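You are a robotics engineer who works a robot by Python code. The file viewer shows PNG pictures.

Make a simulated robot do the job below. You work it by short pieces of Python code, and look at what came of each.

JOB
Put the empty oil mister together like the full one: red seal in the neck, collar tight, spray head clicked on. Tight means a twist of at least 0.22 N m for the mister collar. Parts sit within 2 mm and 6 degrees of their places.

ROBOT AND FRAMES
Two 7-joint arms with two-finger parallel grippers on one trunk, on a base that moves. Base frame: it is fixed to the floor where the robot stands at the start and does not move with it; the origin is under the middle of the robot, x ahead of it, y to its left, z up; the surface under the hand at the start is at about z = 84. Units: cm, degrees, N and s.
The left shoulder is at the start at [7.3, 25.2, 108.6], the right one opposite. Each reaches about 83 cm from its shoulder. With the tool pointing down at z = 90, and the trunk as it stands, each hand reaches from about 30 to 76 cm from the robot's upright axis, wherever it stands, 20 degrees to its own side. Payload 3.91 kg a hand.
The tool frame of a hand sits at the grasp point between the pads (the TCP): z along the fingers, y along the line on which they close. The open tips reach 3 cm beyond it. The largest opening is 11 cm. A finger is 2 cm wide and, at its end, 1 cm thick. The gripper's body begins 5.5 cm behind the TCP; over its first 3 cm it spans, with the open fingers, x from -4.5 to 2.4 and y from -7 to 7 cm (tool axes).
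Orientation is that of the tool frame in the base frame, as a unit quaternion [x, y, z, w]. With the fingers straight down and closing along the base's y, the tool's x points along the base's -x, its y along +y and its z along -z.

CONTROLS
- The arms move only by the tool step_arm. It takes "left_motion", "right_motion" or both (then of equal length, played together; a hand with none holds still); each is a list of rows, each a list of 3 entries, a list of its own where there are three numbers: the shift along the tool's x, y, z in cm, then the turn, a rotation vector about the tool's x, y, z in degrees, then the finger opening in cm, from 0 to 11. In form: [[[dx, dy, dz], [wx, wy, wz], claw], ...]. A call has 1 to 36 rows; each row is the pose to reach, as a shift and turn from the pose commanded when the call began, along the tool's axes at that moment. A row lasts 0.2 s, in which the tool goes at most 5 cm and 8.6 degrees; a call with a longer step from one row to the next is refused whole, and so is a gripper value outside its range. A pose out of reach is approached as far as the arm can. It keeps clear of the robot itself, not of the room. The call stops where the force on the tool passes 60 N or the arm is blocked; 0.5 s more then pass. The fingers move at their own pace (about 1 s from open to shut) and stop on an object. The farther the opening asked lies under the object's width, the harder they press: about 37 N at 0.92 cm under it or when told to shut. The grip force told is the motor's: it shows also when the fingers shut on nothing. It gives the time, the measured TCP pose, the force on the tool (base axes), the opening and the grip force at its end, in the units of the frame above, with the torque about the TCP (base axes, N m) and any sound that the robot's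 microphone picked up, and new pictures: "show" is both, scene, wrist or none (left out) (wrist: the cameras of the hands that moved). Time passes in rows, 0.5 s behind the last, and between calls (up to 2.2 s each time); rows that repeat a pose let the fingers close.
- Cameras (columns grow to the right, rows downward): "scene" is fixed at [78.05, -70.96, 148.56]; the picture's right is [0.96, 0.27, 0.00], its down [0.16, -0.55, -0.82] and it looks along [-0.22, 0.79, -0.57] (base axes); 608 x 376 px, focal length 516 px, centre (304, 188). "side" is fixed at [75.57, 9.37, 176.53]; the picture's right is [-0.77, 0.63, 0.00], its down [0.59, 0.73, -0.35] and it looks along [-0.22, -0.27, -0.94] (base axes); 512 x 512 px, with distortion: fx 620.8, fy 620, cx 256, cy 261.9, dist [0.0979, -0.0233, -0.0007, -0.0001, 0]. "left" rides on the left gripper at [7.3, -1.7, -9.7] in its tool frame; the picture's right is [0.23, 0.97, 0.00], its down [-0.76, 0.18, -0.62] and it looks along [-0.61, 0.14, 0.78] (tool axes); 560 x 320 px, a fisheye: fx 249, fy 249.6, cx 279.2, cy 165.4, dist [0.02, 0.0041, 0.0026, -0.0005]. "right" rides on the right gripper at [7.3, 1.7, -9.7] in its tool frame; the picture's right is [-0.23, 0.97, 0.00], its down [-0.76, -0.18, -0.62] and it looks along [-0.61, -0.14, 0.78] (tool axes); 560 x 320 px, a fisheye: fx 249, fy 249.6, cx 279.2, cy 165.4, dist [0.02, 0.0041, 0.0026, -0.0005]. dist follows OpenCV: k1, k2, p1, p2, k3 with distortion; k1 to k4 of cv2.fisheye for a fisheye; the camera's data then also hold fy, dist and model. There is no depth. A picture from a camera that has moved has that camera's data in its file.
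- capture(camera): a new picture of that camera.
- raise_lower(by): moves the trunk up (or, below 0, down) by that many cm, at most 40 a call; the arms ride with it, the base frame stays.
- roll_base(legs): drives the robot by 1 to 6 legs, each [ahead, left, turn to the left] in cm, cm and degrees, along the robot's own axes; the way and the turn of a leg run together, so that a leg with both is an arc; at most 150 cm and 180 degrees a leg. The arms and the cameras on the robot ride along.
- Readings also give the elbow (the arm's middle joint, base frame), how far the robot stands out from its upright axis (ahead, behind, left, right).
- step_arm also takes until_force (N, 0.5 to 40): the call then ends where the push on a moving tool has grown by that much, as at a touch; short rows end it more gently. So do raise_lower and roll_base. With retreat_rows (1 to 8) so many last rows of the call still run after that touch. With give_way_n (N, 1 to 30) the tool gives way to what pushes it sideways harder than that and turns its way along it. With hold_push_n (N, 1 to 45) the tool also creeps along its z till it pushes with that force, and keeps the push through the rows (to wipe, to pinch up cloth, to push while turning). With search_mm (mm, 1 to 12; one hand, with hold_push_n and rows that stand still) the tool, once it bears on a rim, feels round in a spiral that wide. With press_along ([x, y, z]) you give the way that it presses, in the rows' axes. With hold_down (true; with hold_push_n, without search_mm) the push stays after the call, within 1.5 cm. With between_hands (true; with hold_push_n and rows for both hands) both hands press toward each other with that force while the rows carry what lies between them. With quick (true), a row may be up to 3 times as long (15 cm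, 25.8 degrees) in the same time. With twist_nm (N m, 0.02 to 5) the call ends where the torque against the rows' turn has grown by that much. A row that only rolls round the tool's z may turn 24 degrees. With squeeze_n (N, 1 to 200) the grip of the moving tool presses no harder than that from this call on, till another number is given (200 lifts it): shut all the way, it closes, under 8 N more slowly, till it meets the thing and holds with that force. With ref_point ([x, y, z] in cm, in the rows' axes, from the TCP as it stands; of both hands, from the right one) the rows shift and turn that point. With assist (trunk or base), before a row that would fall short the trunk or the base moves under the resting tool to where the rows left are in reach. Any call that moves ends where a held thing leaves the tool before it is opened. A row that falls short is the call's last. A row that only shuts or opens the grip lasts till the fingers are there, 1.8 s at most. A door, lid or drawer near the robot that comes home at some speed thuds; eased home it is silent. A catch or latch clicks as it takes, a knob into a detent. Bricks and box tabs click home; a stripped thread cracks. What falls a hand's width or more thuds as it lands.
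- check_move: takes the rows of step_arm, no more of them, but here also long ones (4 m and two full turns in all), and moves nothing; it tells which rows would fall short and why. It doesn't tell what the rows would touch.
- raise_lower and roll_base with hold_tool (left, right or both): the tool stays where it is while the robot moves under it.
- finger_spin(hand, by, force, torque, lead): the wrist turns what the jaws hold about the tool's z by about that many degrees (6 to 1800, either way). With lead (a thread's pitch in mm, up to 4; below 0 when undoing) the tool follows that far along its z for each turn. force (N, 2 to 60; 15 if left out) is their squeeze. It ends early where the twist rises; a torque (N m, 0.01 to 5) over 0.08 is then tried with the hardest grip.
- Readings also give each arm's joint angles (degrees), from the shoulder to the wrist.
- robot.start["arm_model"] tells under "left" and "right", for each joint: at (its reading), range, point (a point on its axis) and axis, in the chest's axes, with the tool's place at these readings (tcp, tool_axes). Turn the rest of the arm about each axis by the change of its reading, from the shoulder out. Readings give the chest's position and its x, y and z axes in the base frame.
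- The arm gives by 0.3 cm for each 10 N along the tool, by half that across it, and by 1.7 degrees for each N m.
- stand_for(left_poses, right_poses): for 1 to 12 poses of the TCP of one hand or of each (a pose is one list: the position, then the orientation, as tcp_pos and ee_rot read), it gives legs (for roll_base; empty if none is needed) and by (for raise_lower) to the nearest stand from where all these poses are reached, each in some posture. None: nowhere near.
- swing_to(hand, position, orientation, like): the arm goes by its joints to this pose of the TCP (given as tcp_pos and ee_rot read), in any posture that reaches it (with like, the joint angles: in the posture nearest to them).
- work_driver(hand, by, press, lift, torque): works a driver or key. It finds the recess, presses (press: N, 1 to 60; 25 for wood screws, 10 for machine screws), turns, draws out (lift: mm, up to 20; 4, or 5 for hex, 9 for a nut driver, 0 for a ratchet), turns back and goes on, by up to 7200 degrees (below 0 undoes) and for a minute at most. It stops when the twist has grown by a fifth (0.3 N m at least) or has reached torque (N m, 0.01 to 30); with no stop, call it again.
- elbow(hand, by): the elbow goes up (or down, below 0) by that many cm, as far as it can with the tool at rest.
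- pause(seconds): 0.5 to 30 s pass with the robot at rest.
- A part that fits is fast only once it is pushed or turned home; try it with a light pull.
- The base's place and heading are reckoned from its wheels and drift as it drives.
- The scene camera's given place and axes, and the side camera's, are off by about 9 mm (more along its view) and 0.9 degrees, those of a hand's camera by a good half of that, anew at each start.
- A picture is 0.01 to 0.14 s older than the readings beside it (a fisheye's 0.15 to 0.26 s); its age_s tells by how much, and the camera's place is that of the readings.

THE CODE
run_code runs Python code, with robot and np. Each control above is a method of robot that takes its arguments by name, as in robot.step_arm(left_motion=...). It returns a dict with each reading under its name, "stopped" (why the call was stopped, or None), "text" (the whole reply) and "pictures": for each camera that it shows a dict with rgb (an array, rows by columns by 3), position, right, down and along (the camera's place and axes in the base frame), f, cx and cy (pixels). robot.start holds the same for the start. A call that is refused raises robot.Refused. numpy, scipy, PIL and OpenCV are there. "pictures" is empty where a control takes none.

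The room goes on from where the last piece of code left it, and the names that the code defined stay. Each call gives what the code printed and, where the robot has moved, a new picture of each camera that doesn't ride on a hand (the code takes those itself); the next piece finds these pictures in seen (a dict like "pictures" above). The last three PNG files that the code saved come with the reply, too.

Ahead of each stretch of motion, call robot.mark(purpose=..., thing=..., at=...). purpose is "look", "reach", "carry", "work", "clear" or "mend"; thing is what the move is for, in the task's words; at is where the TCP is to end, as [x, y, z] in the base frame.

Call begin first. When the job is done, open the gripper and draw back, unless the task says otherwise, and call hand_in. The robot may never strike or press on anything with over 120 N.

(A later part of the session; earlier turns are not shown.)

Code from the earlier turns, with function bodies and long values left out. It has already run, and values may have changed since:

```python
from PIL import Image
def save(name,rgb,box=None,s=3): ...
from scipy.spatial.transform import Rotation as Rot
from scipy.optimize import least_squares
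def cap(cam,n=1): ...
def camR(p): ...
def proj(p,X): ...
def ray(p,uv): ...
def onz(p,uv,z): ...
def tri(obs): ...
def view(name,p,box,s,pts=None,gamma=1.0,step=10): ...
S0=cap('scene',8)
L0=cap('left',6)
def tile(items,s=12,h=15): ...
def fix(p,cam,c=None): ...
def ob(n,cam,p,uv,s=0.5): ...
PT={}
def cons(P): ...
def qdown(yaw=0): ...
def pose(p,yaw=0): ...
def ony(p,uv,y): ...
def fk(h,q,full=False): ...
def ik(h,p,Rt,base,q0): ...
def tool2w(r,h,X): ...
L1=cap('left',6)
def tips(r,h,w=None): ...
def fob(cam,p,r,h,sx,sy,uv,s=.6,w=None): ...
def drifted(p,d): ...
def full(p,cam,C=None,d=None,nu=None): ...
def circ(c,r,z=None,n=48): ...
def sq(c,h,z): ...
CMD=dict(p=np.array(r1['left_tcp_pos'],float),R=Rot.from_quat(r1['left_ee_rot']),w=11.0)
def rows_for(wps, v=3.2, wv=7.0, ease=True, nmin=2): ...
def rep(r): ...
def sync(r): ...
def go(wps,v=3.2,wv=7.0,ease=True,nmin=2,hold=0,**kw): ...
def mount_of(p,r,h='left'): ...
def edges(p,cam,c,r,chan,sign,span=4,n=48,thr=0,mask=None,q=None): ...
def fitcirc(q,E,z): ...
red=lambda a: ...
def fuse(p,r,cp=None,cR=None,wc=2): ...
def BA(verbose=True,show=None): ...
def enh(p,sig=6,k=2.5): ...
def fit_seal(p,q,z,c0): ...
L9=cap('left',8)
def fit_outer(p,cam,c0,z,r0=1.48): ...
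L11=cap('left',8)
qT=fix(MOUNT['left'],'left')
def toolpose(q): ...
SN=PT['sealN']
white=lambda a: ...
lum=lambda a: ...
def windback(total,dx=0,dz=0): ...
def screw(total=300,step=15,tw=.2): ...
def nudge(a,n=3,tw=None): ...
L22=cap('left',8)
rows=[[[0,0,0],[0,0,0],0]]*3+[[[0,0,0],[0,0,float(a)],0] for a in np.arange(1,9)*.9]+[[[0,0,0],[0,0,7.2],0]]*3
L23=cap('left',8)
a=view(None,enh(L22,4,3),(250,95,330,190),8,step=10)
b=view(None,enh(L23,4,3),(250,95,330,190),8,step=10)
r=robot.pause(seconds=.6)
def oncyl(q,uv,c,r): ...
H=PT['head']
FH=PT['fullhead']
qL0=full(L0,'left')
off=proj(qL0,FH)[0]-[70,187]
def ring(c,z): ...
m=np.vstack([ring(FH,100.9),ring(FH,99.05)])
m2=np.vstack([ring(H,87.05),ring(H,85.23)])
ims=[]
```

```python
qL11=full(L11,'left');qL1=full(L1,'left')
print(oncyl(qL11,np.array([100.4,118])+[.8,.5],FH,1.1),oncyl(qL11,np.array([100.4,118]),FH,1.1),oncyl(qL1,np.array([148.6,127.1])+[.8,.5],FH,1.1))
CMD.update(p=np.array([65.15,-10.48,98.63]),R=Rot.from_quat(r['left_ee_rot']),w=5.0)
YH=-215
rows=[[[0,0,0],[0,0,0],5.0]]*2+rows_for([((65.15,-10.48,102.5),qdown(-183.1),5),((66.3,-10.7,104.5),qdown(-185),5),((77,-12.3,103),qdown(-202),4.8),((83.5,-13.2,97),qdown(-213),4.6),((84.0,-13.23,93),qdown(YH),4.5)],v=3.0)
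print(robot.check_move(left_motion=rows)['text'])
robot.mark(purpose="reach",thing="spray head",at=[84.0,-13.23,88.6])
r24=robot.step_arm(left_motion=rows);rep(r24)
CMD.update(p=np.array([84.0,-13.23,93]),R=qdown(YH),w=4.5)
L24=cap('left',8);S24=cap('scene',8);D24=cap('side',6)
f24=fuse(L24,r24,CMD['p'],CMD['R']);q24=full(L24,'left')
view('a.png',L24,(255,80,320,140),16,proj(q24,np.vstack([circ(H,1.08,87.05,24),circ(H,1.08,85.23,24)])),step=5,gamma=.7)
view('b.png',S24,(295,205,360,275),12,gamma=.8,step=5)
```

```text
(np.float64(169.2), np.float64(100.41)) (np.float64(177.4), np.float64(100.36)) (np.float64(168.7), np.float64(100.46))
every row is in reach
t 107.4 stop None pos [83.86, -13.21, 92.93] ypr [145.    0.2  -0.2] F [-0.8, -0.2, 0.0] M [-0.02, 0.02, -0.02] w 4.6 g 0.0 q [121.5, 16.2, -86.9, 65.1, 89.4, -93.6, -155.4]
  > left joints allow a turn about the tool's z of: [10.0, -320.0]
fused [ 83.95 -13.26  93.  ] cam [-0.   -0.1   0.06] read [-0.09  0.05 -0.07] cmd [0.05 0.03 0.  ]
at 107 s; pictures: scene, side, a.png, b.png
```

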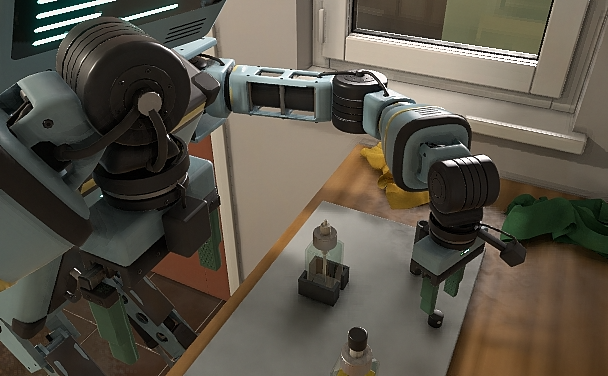

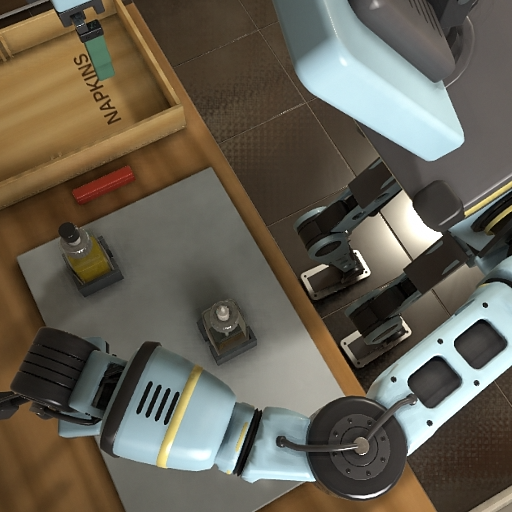

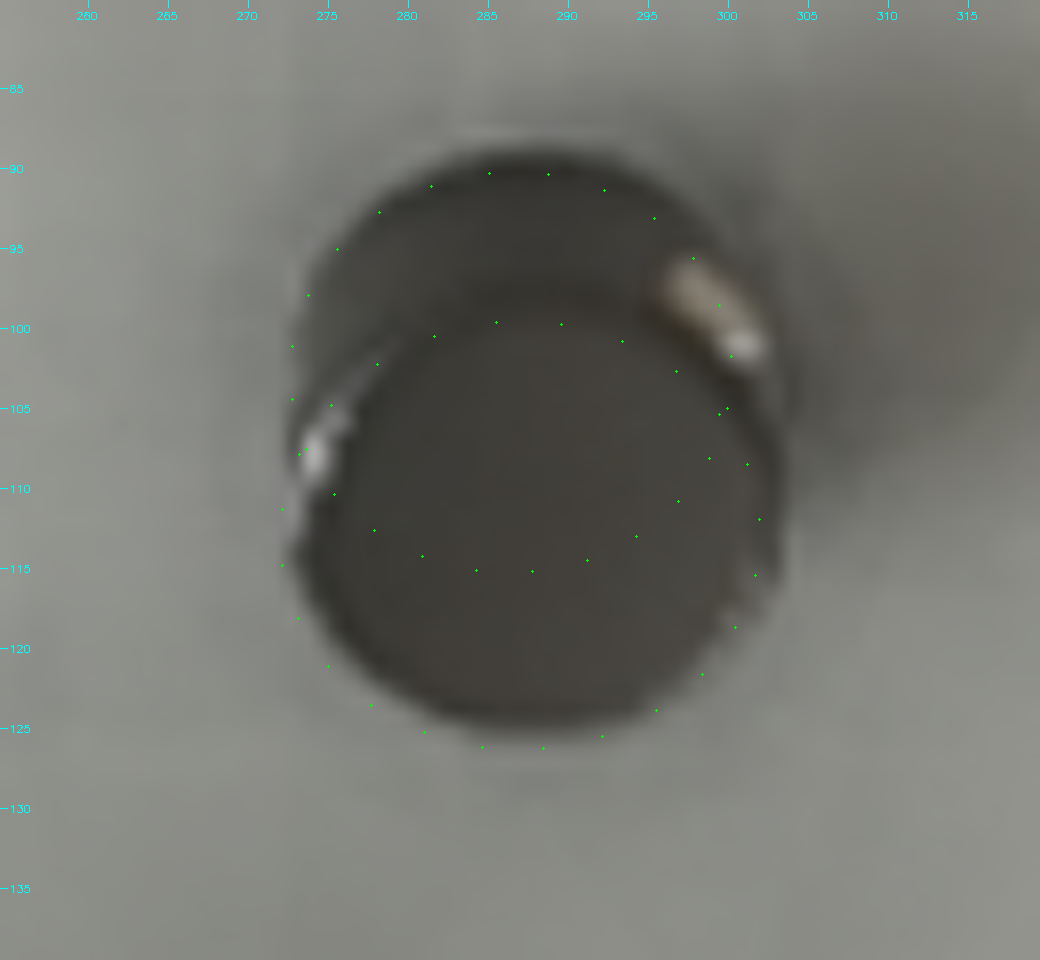

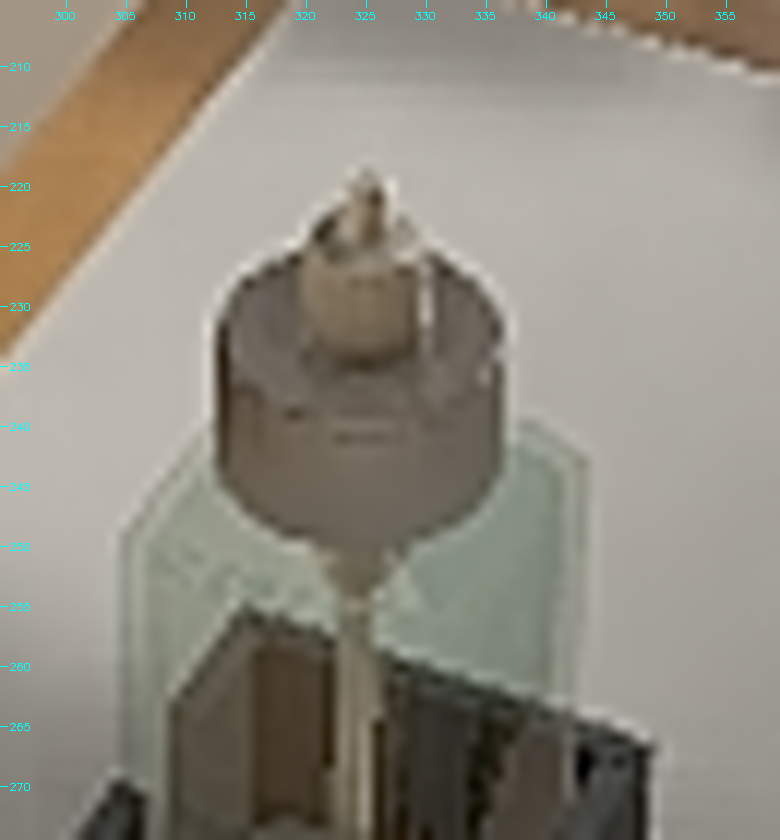

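```python
c=np.r_[H[:2],86.95]
for it in range(2):
    E=edges(L24,'left',c,1.1,lum,1,q=q24,span=3,mask=lambda e:e[1]>113);x,sd=fitcirc(q24,E,86.95);c[:2]=x[:2]
print('top',x.round(3),sd.round(3))
E=edges(L24,'left',np.r_[c[:2],85.25],1.1,lum,1,q=q24,span=3,mask=lambda e:e[1]<96 and e[0]<296)
Xb=np.array([onz(q24,e,85.25) for e in E])[:,:2];Et=edges(L24,'left',c,1.1,lum,1,q=q24,span=3,mask=lambda e:e[1]>113);Xt=np.array([onz(q24,e,86.95) for e in Et])[:,:2]
s=least_squares(lambda x:np.hypot(*(np.vstack([Xb,Xt])-x[:2]).T)-x[2],[*c[:2],1.1]);print('both',s.x.round(3),np.std(s.fun))
Hc=s.x[:2];print('nozzle',oncyl(q24,(299.2,98.9),Hc,1.13))
gh=np.r_[CMD['p'][:2]+(Hc-L24['tcp'][:2]),88.6];print(gh)
r=go([(gh,qdown(YH),3.3)],v=1.3,until_force=4)
if not r['stopped']:
    r25=go([(gh,qdown(YH),0)],ease=False,nmin=1,hold=1,squeeze_n=200)
L25=cap('left',8)
f25=fuse(L25,r25,CMD['p'],CMD['R'])
view('a.png',L25,(250,100,330,180),13,proj(qT,np.vstack([circ([0,0,1.6],1.1,n=24),circ([0,0,3.37],1.1,n=24)])),step=5,gamma=.6)
```

```text
top [ 84.003 -13.338   1.128] 0.039
both [ 84.025 -13.333   1.131] 0.032688599236646874
nozzle (np.float64(-67.8), np.float64(86.39))
[ 84.07293695 -13.30748317  88.6       ]
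t 109.9 stop None pos [83.91, -13.22, 88.51] ypr [ 1.451e+02  1.000e-01 -1.000e-01] F [0.6, -0.1, 0.4] M [-0.02, -0.01, 0.0] w 3.26 g 0.1 q [117.5, 16.0, -87.7, 64.8, 86.7, -90.2, -155.5]
  > left joints allow a turn about the tool's z of: [10.0, -330.0]
  rows 6 meas-target [-0.16  0.09 -0.09]
t 110.7 stop None pos [83.91, -13.22, 88.51] ypr [ 1.451e+02  1.000e-01 -1.000e-01] F [0.3, 0.1, 0.2] M [0.0, 0.01, -0.01] w 2.15 g 37.1 q [117.5, 16.0, -87.7, 64.8, 86.7, -90.2, -155.5]
  > left joints allow a turn about the tool's z of: [10.0, -330.0]
  rows 2 meas-target [-0.16  0.09 -0.09]
fused [ 84.01 -13.34  88.61] cam [-0.02 -0.18  0.12] read [-0.1   0.12 -0.1 ] cmd [ 0.06  0.03 -0.01]
at 111 s; pictures: scene, side, a.png
```

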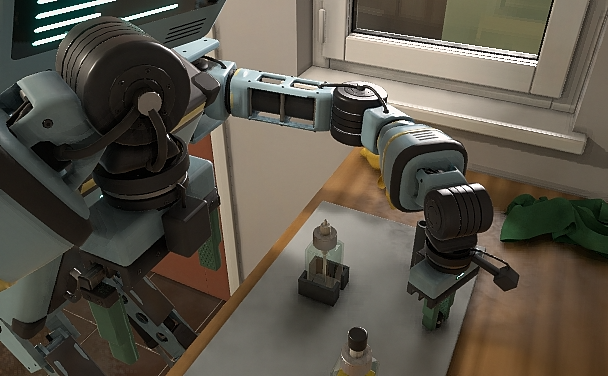

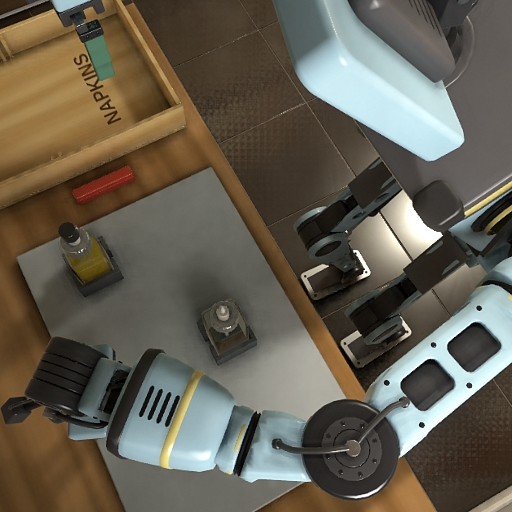

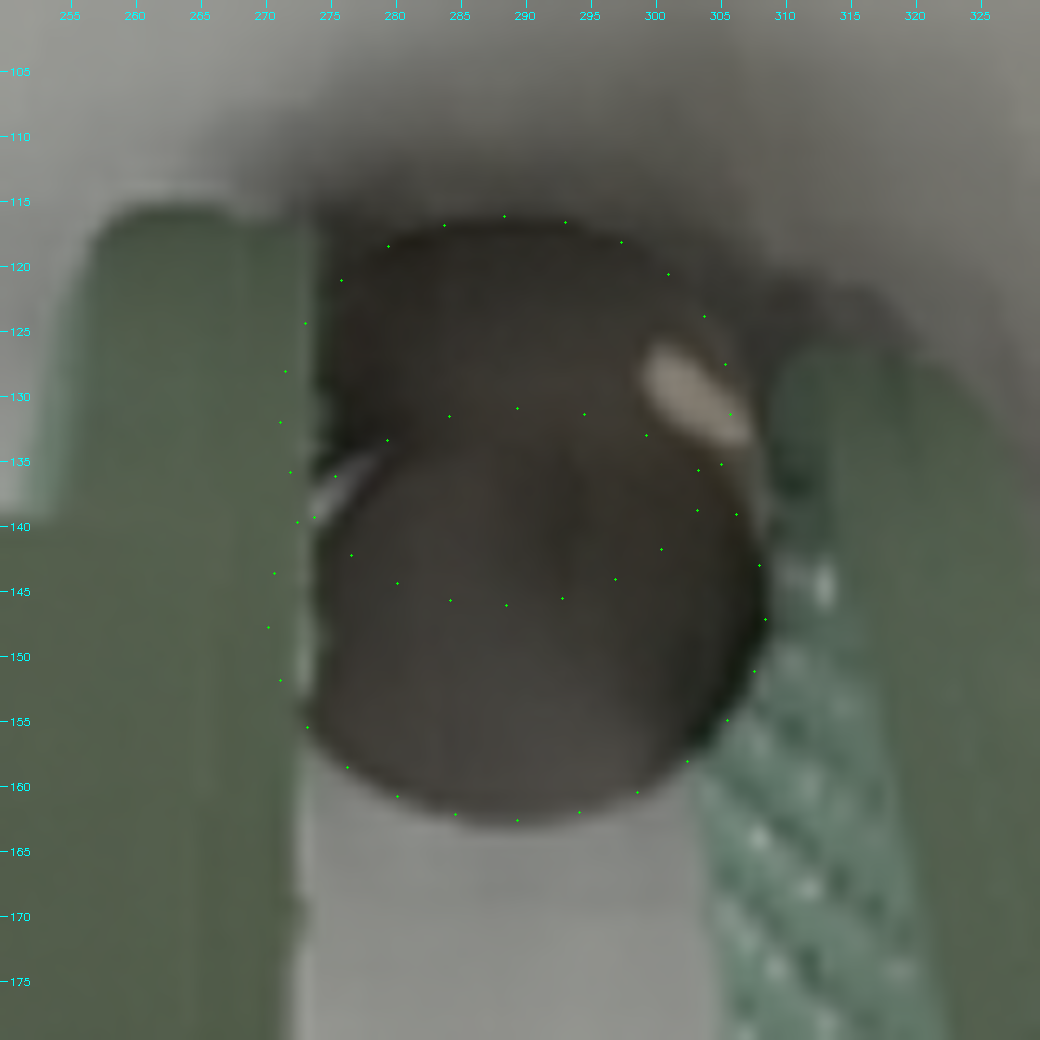

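```python
na,nz=oncyl(qT,(303,130),np.array([-.02,0,0]),1.13);print('nozzle in tool',na,nz)
# tool x points to yaw+180; tool +y lies clockwise of it as seen from above
YN=169-180+na;print('final yaw',YN)
o=[(full(S24,'scene'),(325.1,220.0))]
robot.mark(purpose="carry",thing="spray head",at=[65.17,-10.52,102.4])
ys=np.linspace(YH,YN,6)
th=np.array([65.2,-10.52,106.5])
wps=[(gh+[0,0,2],qdown(YH),0),(gh+[-1,.15,8.5],qdown(ys[1]),0),((79.5,-12.6,102.5),qdown(ys[2]),0),((74.5,-11.9,105.7),qdown(ys[3]),0),((69,-11.1,106.8),qdown(ys[4]),0),(th,qdown(YN),0)]
rows=rows_for(wps,3.0,8.2);print(len(rows),robot.check_move(left_motion=rows)['text'])
r26=go(wps,3.0,8.2)
L26=cap('left',8);S26=cap('scene',8)
f26=fuse(L26,r26,CMD['p'],CMD['R']);q26=full(L26,'left')
view('a.png',L26,(250,65,330,170),11,proj(q26,np.vstack([[[SN[0],SN[1],z] for z in(97.3,99.05,99.85)],circ(SN,1.9,97.2,24)])),step=5,gamma=.9)
view('b.png',S26,(295,170,360,260),12,proj(full(S26,'scene'),np.array([[SN[0],SN[1],z] for z in np.arange(97,108,1.)])),gamma=.8,step=5)
```

```text
nozzle in tool 31.8 2.26
final yaw 20.8
32 left hand would fall short: row 25, 26, 27, 28, 29, 30, 31, 32 (row 25: joint 6, 7 at its end (1 is at the shoulder); short by 0.2 cm and 127.0 degrees; another posture of the arm reaches the last pose; with assist the robot looks for a place from which the rows are in reach)
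t 117.5 stop None pos [65.11, -10.37, 106.52] ypr [21.  -0.   0.1] F [0.1, 0.2, 0.1] M [-0.01, -0.01, 0.02] w 2.15 g 37.1 q [144.1, 29.5, -89.4, 107.4, 113.5, -95.6, 110.7]
  > left joints allow a turn about the tool's z of: [290.0, -70.0]
  rows 32 meas-target [-0.09  0.15  0.02]
fused [ 65.12 -10.53 106.53] cam [-0.14 -0.17  0.08] read [-0.01  0.16 -0.01] cmd [ 0.08  0.01 -0.03]
at 117 s; pictures: scene, side, a.png, b.png
```

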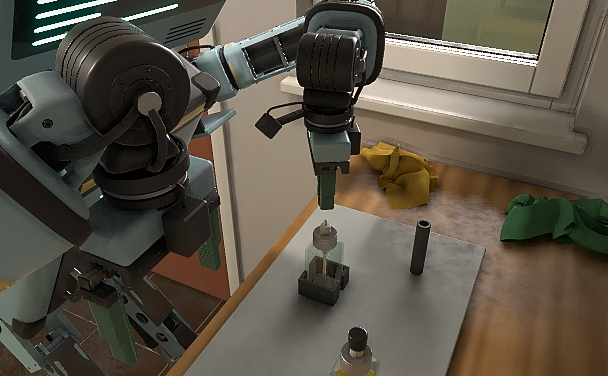

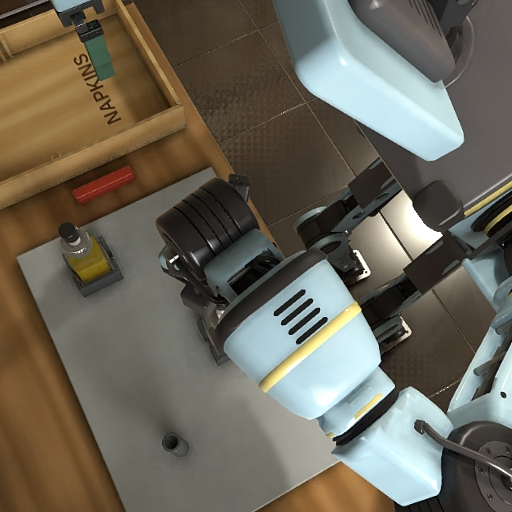

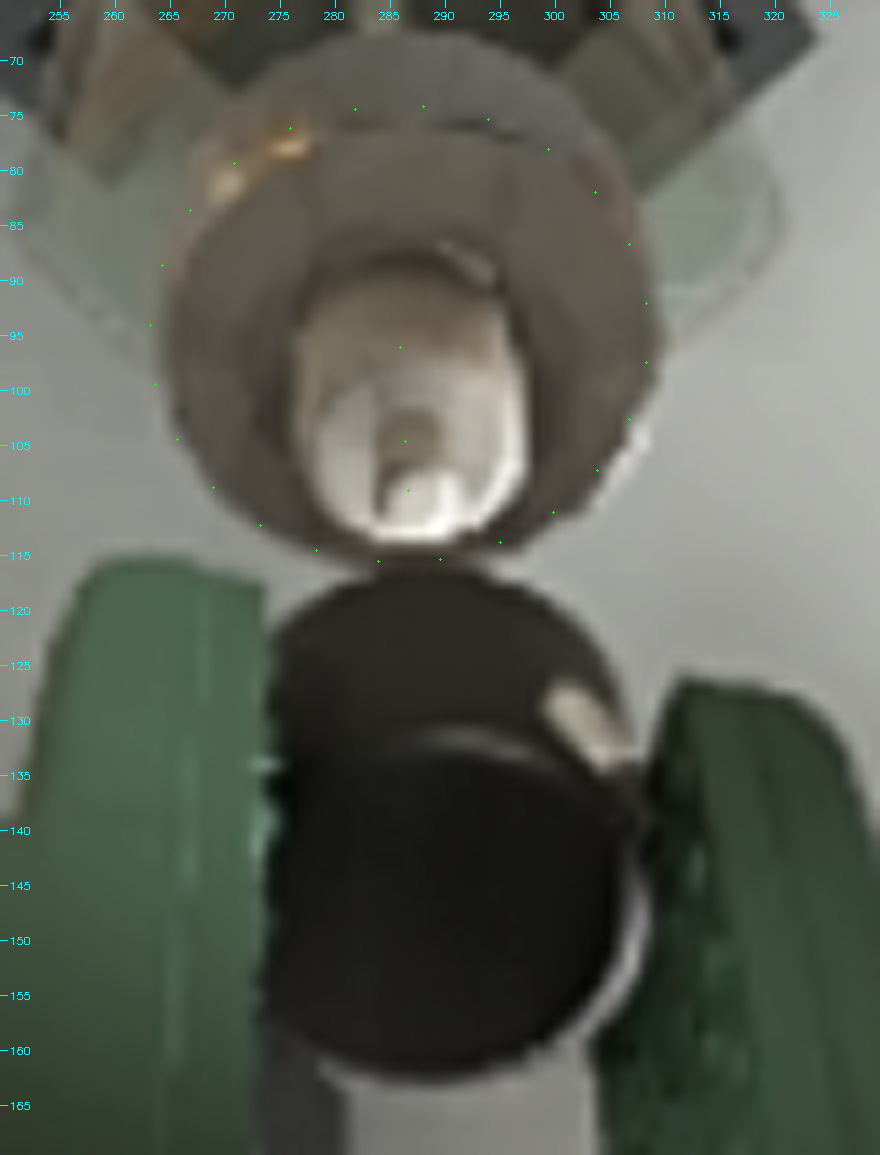

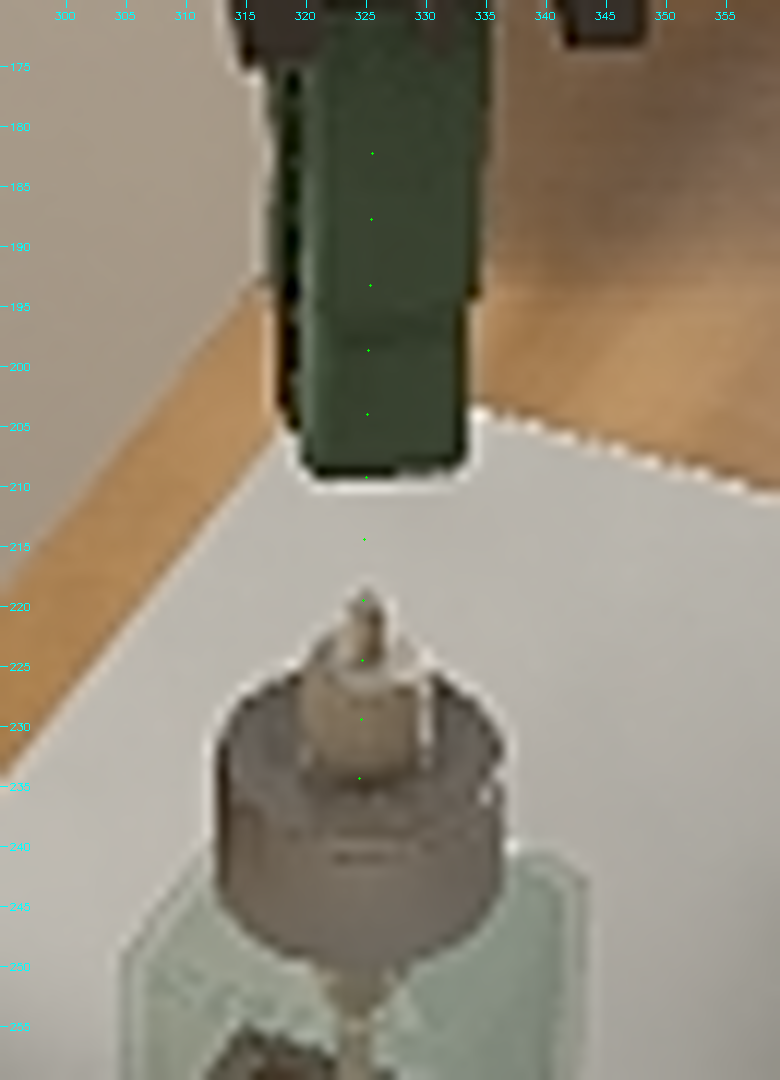

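```python
Xs=onz(q26,(287.6,110.4),99.93);Xh=onz(q26,(287.2,105.5),99.12);tw,Rw=toolpose(q26)
hd=tw+Rw.apply([-.02,0,3.37]);print('stem',Xs.round(2),Xh.round(2),'head',hd.round(2))
d=((Xs+Xh)/2-hd)[:2]+qdown(YN).apply([-.03,0,0])[:2];print(d)
hx=CMD['p'][:2]+d
r=go([((*hx,103.9),qdown(YN),0)],v=1.2)
La=cap('left',6);fa=fuse(La,r,CMD['p'],CMD['R']);qa=full(La,'left')
ST=(Xs+Xh)/2
view('a.png',La,(250,65,330,170),11,proj(qa,np.vstack([circ(ST,1.9,97.2,24),circ(ST,1.9,95.25,24),circ(ST,.8,97.35,16)])),step=5,gamma=.9)
view('b.png',L26,(250,55,330,160),11,proj(q26,np.vstack([circ(ST,1.9,97.2,24),circ(ST,1.9,95.25,24),circ(ST,.8,97.35,16)])),step=5,gamma=.9)
```

```text
stem [ 65.16 -10.45  99.93] [ 65.14 -10.47  99.12] head [ 65.14 -10.52 103.16]
[0.03431675 0.067145  ]
t 118.9 stop None pos [65.3, -10.41, 103.86] ypr [20.8 -0.   0.1] F [0.2, 0.3, 0.1] M [-0.05, 0.0, 0.0] w 2.15 g 36.5 q [143.0, 30.0, -91.7, 109.3, 111.6, -92.7, 111.0]
  > left joints allow a turn about the tool's z of: [290.0, -70.0]
  rows 5 meas-target [ 0.07  0.04 -0.04]
fused [ 65.26 -10.49 103.89] cam [ 0.03 -0.15  0.02] read [ 0.04  0.08 -0.03] cmd [-0.03  0.03  0.01]
at 119 s; pictures: scene, side, a.png, b.png
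```

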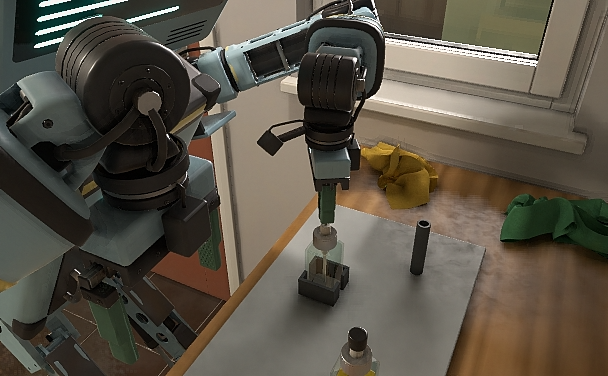

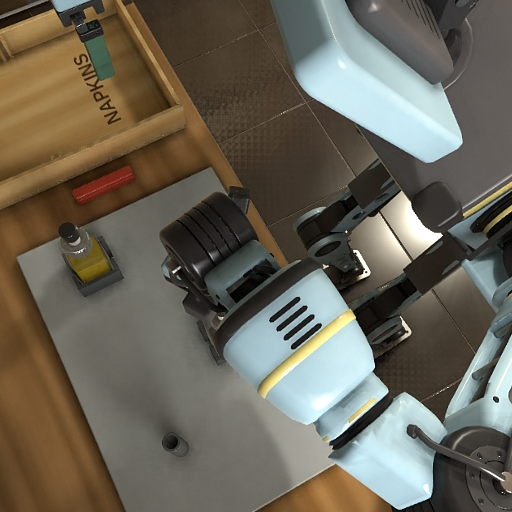

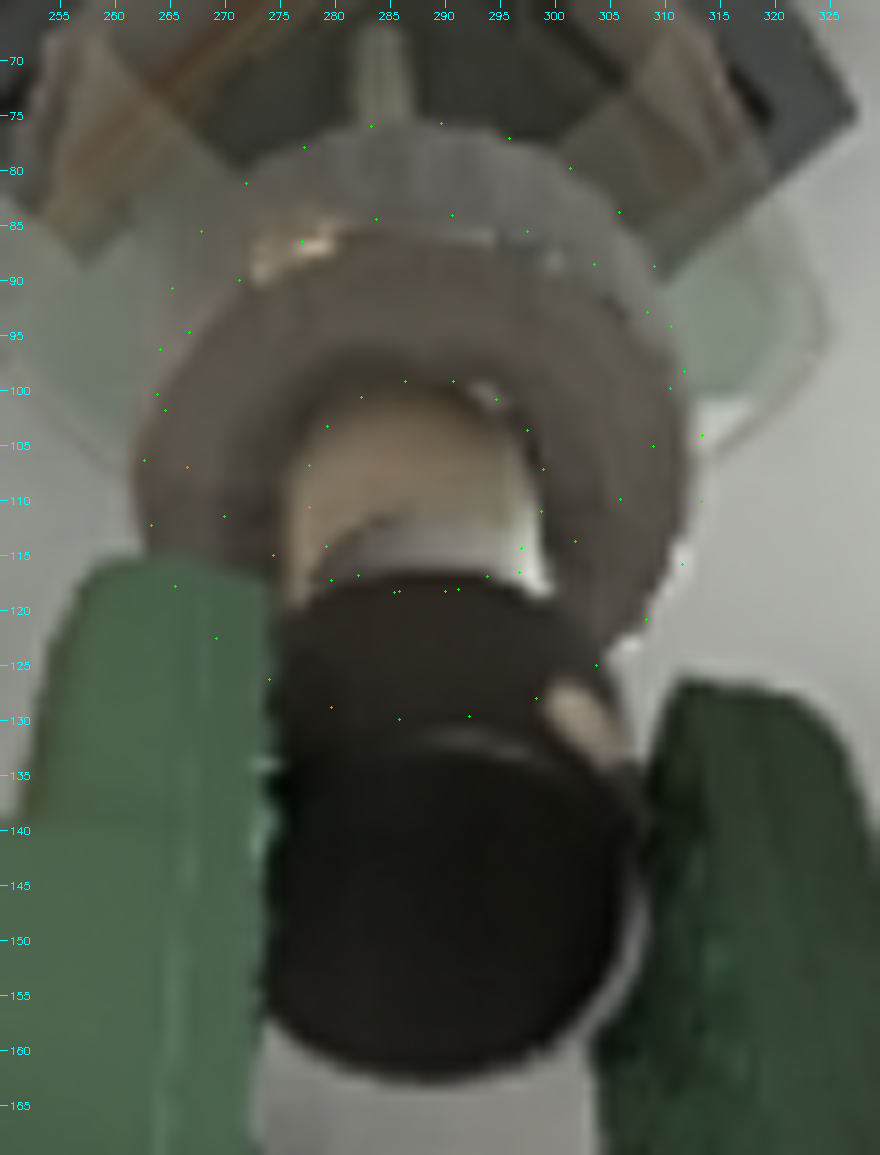

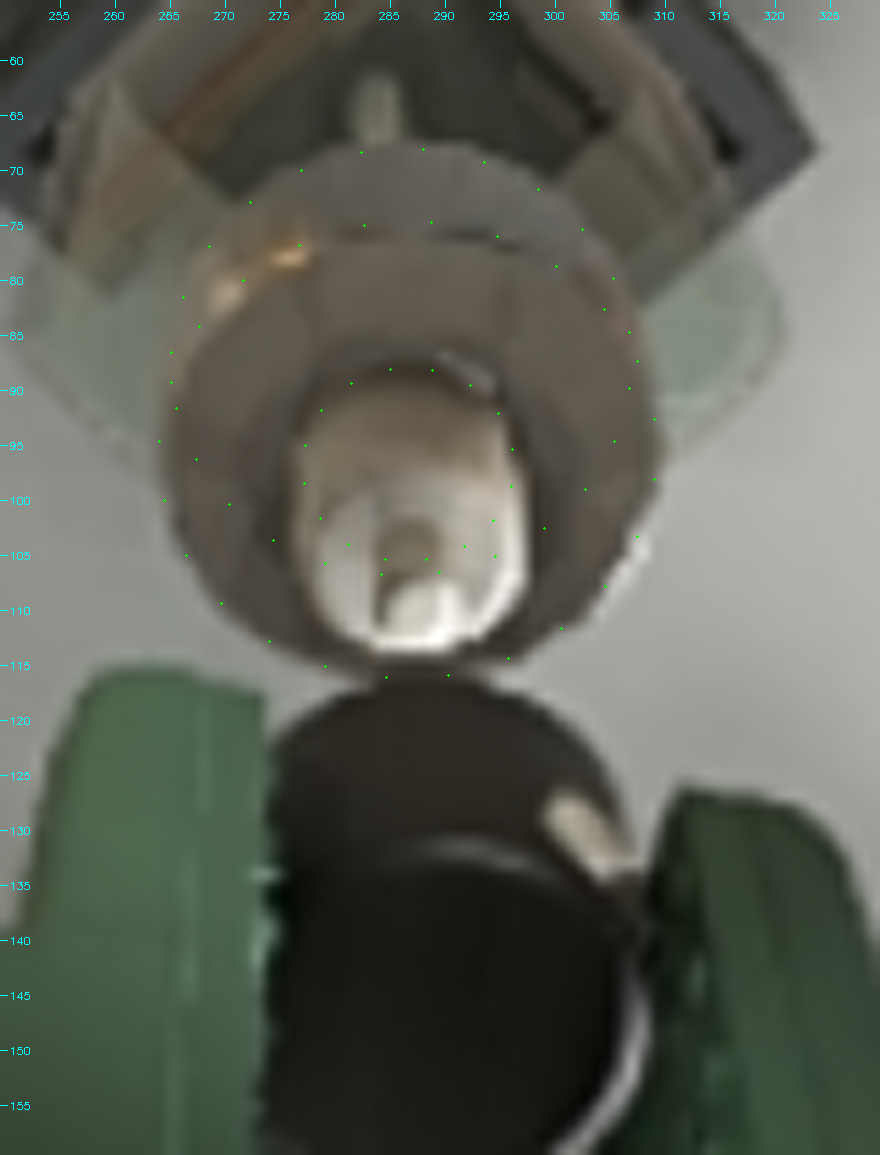

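```python
hx=hx+[-.045,-.03]
r27=go([((*hx,103.5),qdown(YN),0),((*hx,102.0),qdown(YN),0)],v=.16,ease=False,until_force=6)
L27=cap('left',6);S27=cap('scene',6)
a=view(None,La,(255,85,325,170),9,step=5,gamma=.8);b=view(None,L27,(255,85,325,170),9,step=5,gamma=.8)
Image.fromarray(np.hstack([a,b])).save('a.png')
```

```text
t 121.1 stop stopped in row 9 (left hand): the force on the tool changed by as much as was asked; the commanded pose now lies on the row's line, as far along as the tool got pos [65.17, -10.45, 102.85] ypr [20.8 -0.   0.1] F [0.4, -0.6, -1.6] M [-0.05, 0.01, -0.01] w 2.15 g 37.3 q [142.0, 30.1, -92.1, 110.1, 110.6, -92.0, 111.4]
  > left joints allow a turn about the tool's z of: [290.0, -70.0]
  > stopped in row 9 (left hand): the force on the tool changed by as much as was asked; the commanded pose now lies on the row's line, as far along as the tool got
  rows 12 meas-target [-0.02  0.03  0.85]
at 121 s; pictures: scene, side, a.png
```

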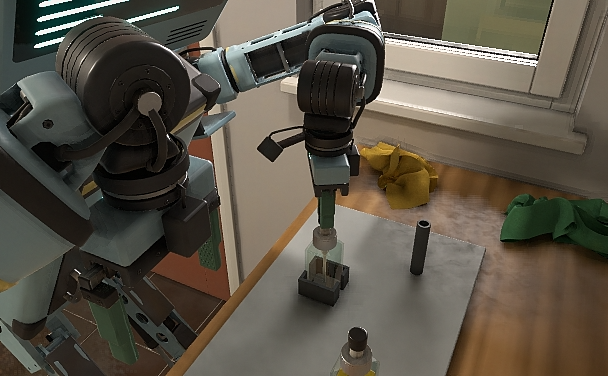

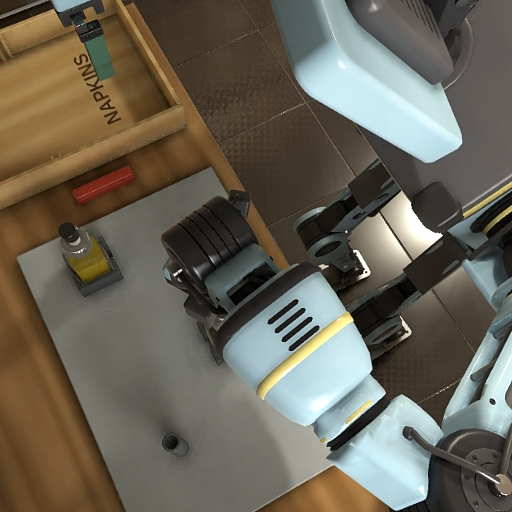

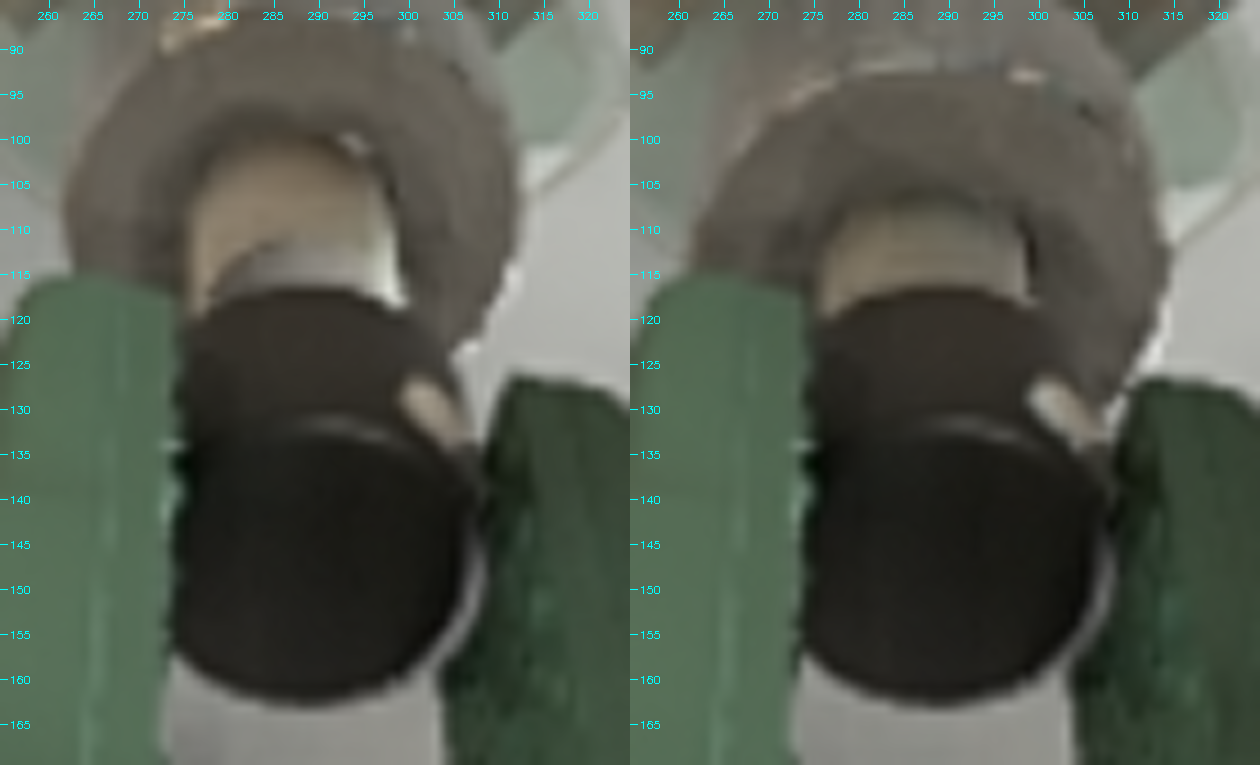

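```python
robot.mark(purpose="work",thing="spray head",at=[65.18,-10.48,102.4])
rows=[[[0,0,float(z)],[0,0,0],0] for z in np.arange(1,12)*.12]
r28=robot.step_arm(left_motion=rows,until_force=25);rep(r28)
L28=cap('left',6);S28=cap('scene',6)
a=view(None,L27,(255,85,325,170),9,step=5,gamma=.8);b=view(None,L28,(255,85,325,170),9,step=5,gamma=.8)
Image.fromarray(np.hstack([a,b])).save('a.png')
print(r28['text'].split('\n')[-3:])
```

```text
t 123.5 stop None pos [65.24, -10.32, 102.45] ypr [20.8 -0.2 -0. ] F [0.3, 0.7, 15.9] M [0.07, -0.01, 0.04] w 2.15 g 36.8 q [141.4, 30.2, -92.3, 110.6, 109.6, -91.5, 111.7]
  > left joints allow a turn about the tool's z of: [280.0, -70.0]
  > heard: snap
['chest position: [26.04, -12.91, 109.96]', 'chest axes: [[0.8469, -0.1597, -0.5073], [0.1853, 0.9827, 0.0], [0.4985, -0.0939, 0.8618]]', 'heard: snap']
at 124 s; pictures: scene, side, a.png
```

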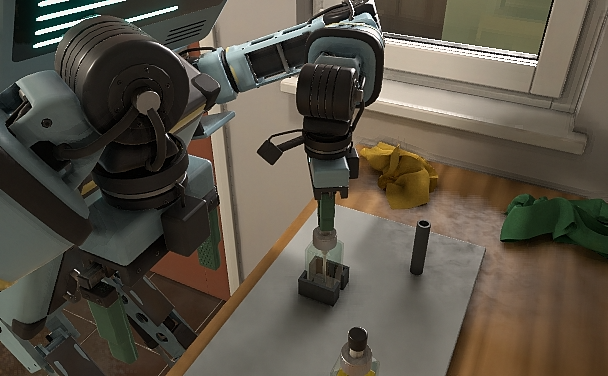

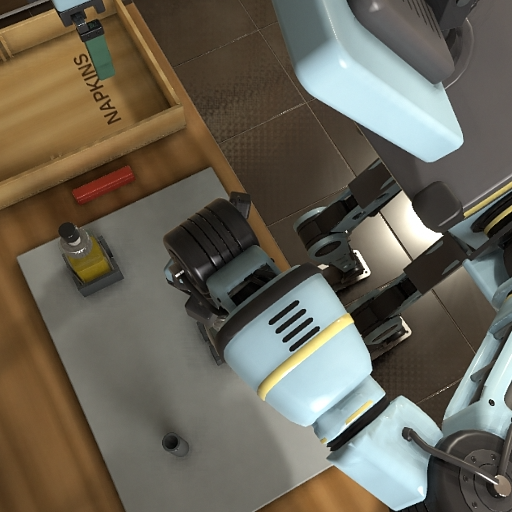

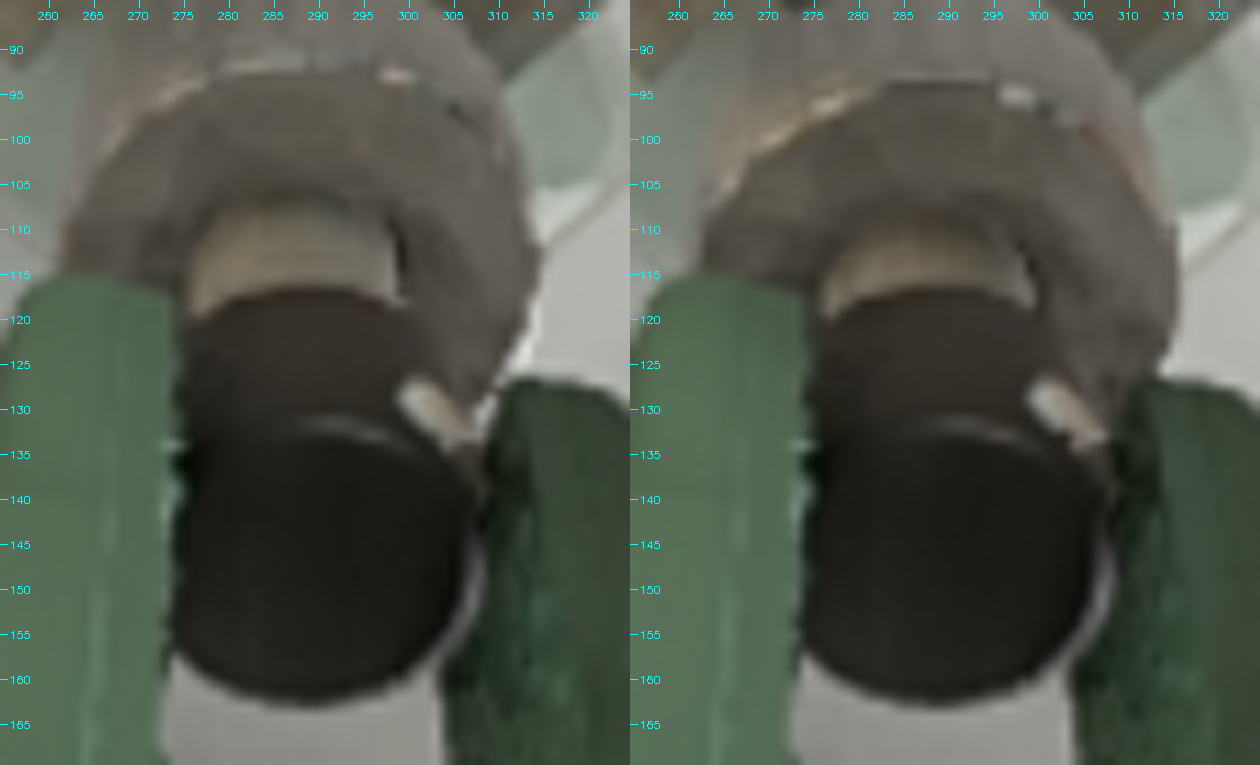

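```python
rows=[[[0,0,-float(z)],[0,0,0],0] for z in (.3,.6,.85,1.0,1.12,1.12,1.12,1.12)]
r29=robot.step_arm(left_motion=rows);rep(r29)
L29=cap('left',6);S29=cap('scene',6)
a=view(None,L28,(235,55,335,170),6,step=10,gamma=.8);b=view(None,L29,(235,55,335,170),6,step=10,gamma=.8)
Image.fromarray(np.hstack([a,b])).save('a.png')
a=view(None,S28,(295,205,355,290),10,step=5,gamma=.8);b=view(None,S29,(295,205,355,290),10,step=5,gamma=.8)
Image.fromarray(np.hstack([a,b])).save('b.png')
```

```text
t 125.2 stop None pos [65.13, -10.44, 102.75] ypr [20.7  0.1  0.2] F [-0.8, -0.8, -2.1] M [-0.02, 0.01, -0.01] w 2.15 g 36.6 q [141.7, 30.1, -91.9, 110.3, 110.2, -92.0, 111.7]
  > left joints allow a turn about the tool's z of: [290.0, -70.0]
at 125 s; pictures: scene, side, a.png, b.png
```

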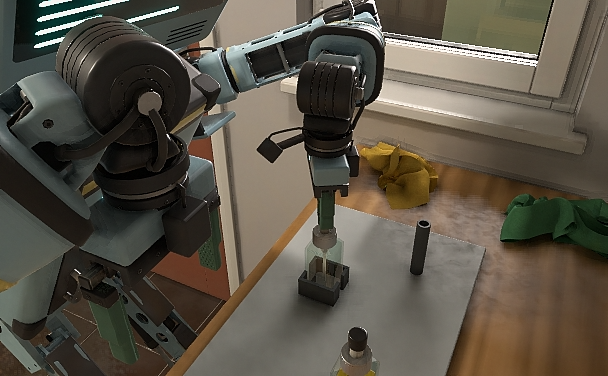

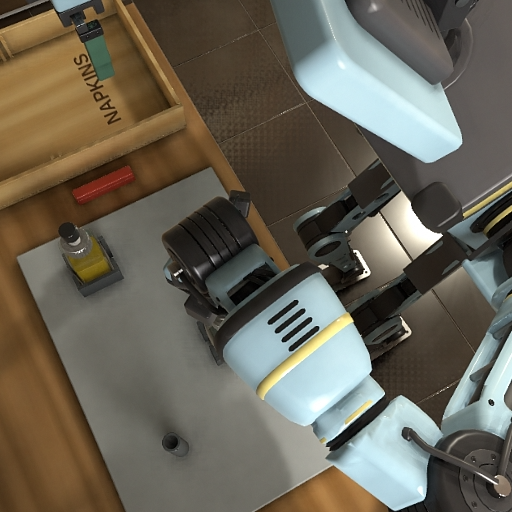

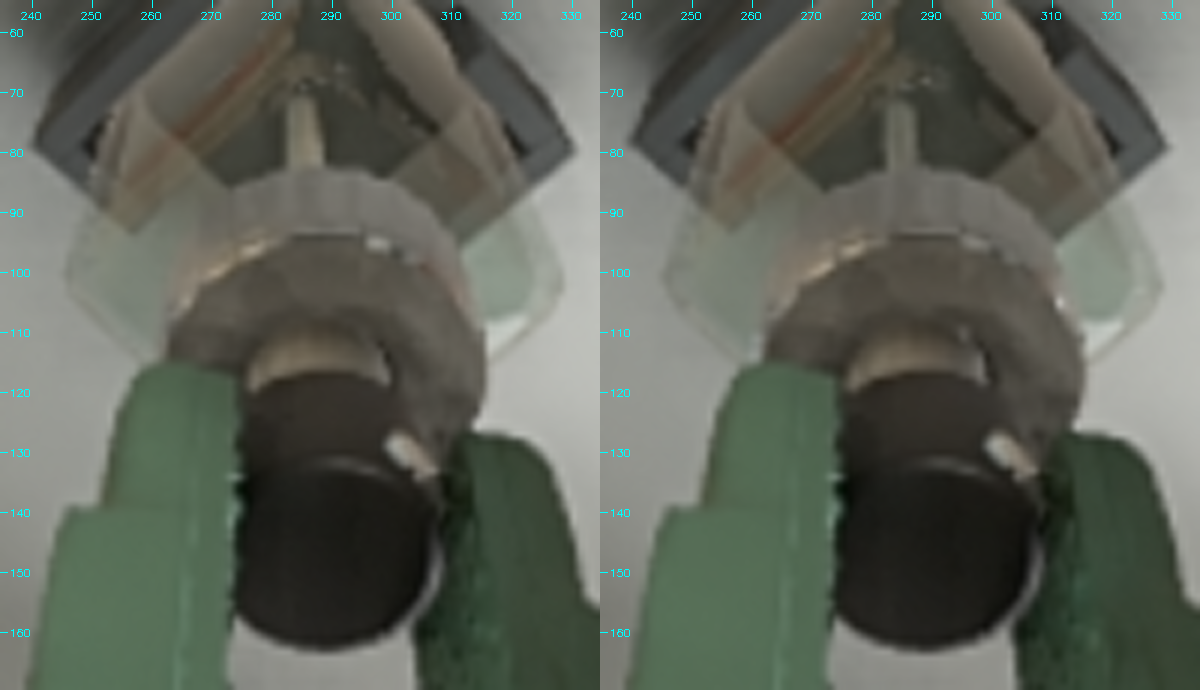

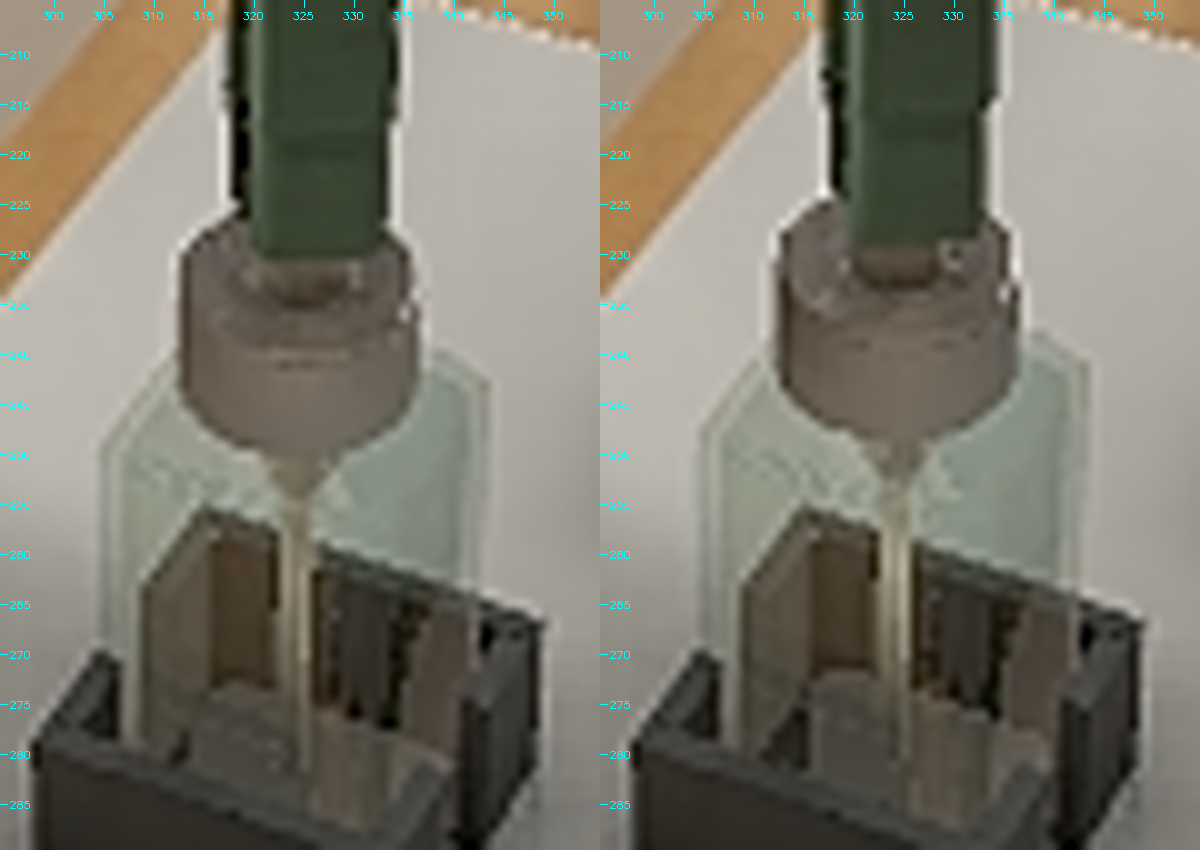

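```python
robot.mark(purpose="clear",thing="oil mister",at=[58,-4,115])
r=robot.step_arm(left_motion=[[[0,0,z],[0,0,0],0] for z in (.15,.3,.38)]+[[[0,0,.38],[0,0,0],5]]*2);rep(r)
CMD.update(p=np.array([65.17,-10.46,102.4]),R=qdown(YN),w=5)
r30=go([((65.17,-10.46,106),qdown(YN),6),((64,-9.4,110),qdown(16),7),((57,-3,115),qdown(0),8)],v=3)
S30=cap('scene',10);D30=cap('side',8);L30=cap('left',8);R30=cap('right',8)
fuse(L30,r30,CMD['p'],CMD['R'])
def mod(c): return np.vstack([circ(c,1.9,97.25,24),circ(c,1.9,95.25,24),circ(c,1.1,100.85,16),circ(c,1.1,99.05,16)])
m=np.vstack([mod(np.array([65.16,-10.5,0])),mod(FH)])
a=view(None,S30,(300,205,350,261),12,proj(full(S30,'scene'),m),step=5,gamma=.8);b=view(None,S30,(332,320,382,376),12,proj(full(S30,'scene'),m),step=5,gamma=.8)
Image.fromarray(np.hstack([a,b])).save('a.png')
view('b.png',L30,(90,20,400,220),4,step=20,gamma=.8)
view('c.png',S30,(270,190,470,376),5,step=20,gamma=.8)
```

```text
t 126.7 stop None pos [65.14, -10.51, 102.36] ypr [20.7  0.1  0.2] F [0.5, 0.2, 0.2] M [0.04, 0.0, -0.03] w 5.06 g 0.1 q [141.3, 30.2, -92.1, 110.5, 109.8, -91.8, 111.7]
  > left joints allow a turn about the tool's z of: [290.0, -70.0]
t 129.0 stop None pos [57.05, -3.08, 115.06] ypr [ 0.1 -0.2 -0.2] F [-0.4, -0.1, -0.7] M [0.01, 0.06, -0.02] w 7.95 g 0.1 q [152.4, 40.1, -76.7, 118.3, 128.7, -105.5, 97.6]
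  > left joints allow a turn about the tool's z of: [270.0, -80.0]
  rows 9 meas-target [ 0.05 -0.08  0.06]
fused [ 57.    -3.04 115.03] cam [-0.04 -0.03  0.02] read [ 0.05 -0.04  0.03] cmd [-0.    0.04 -0.03]
at 129 s; pictures: scene, side, a.png, b.png, c.png
```

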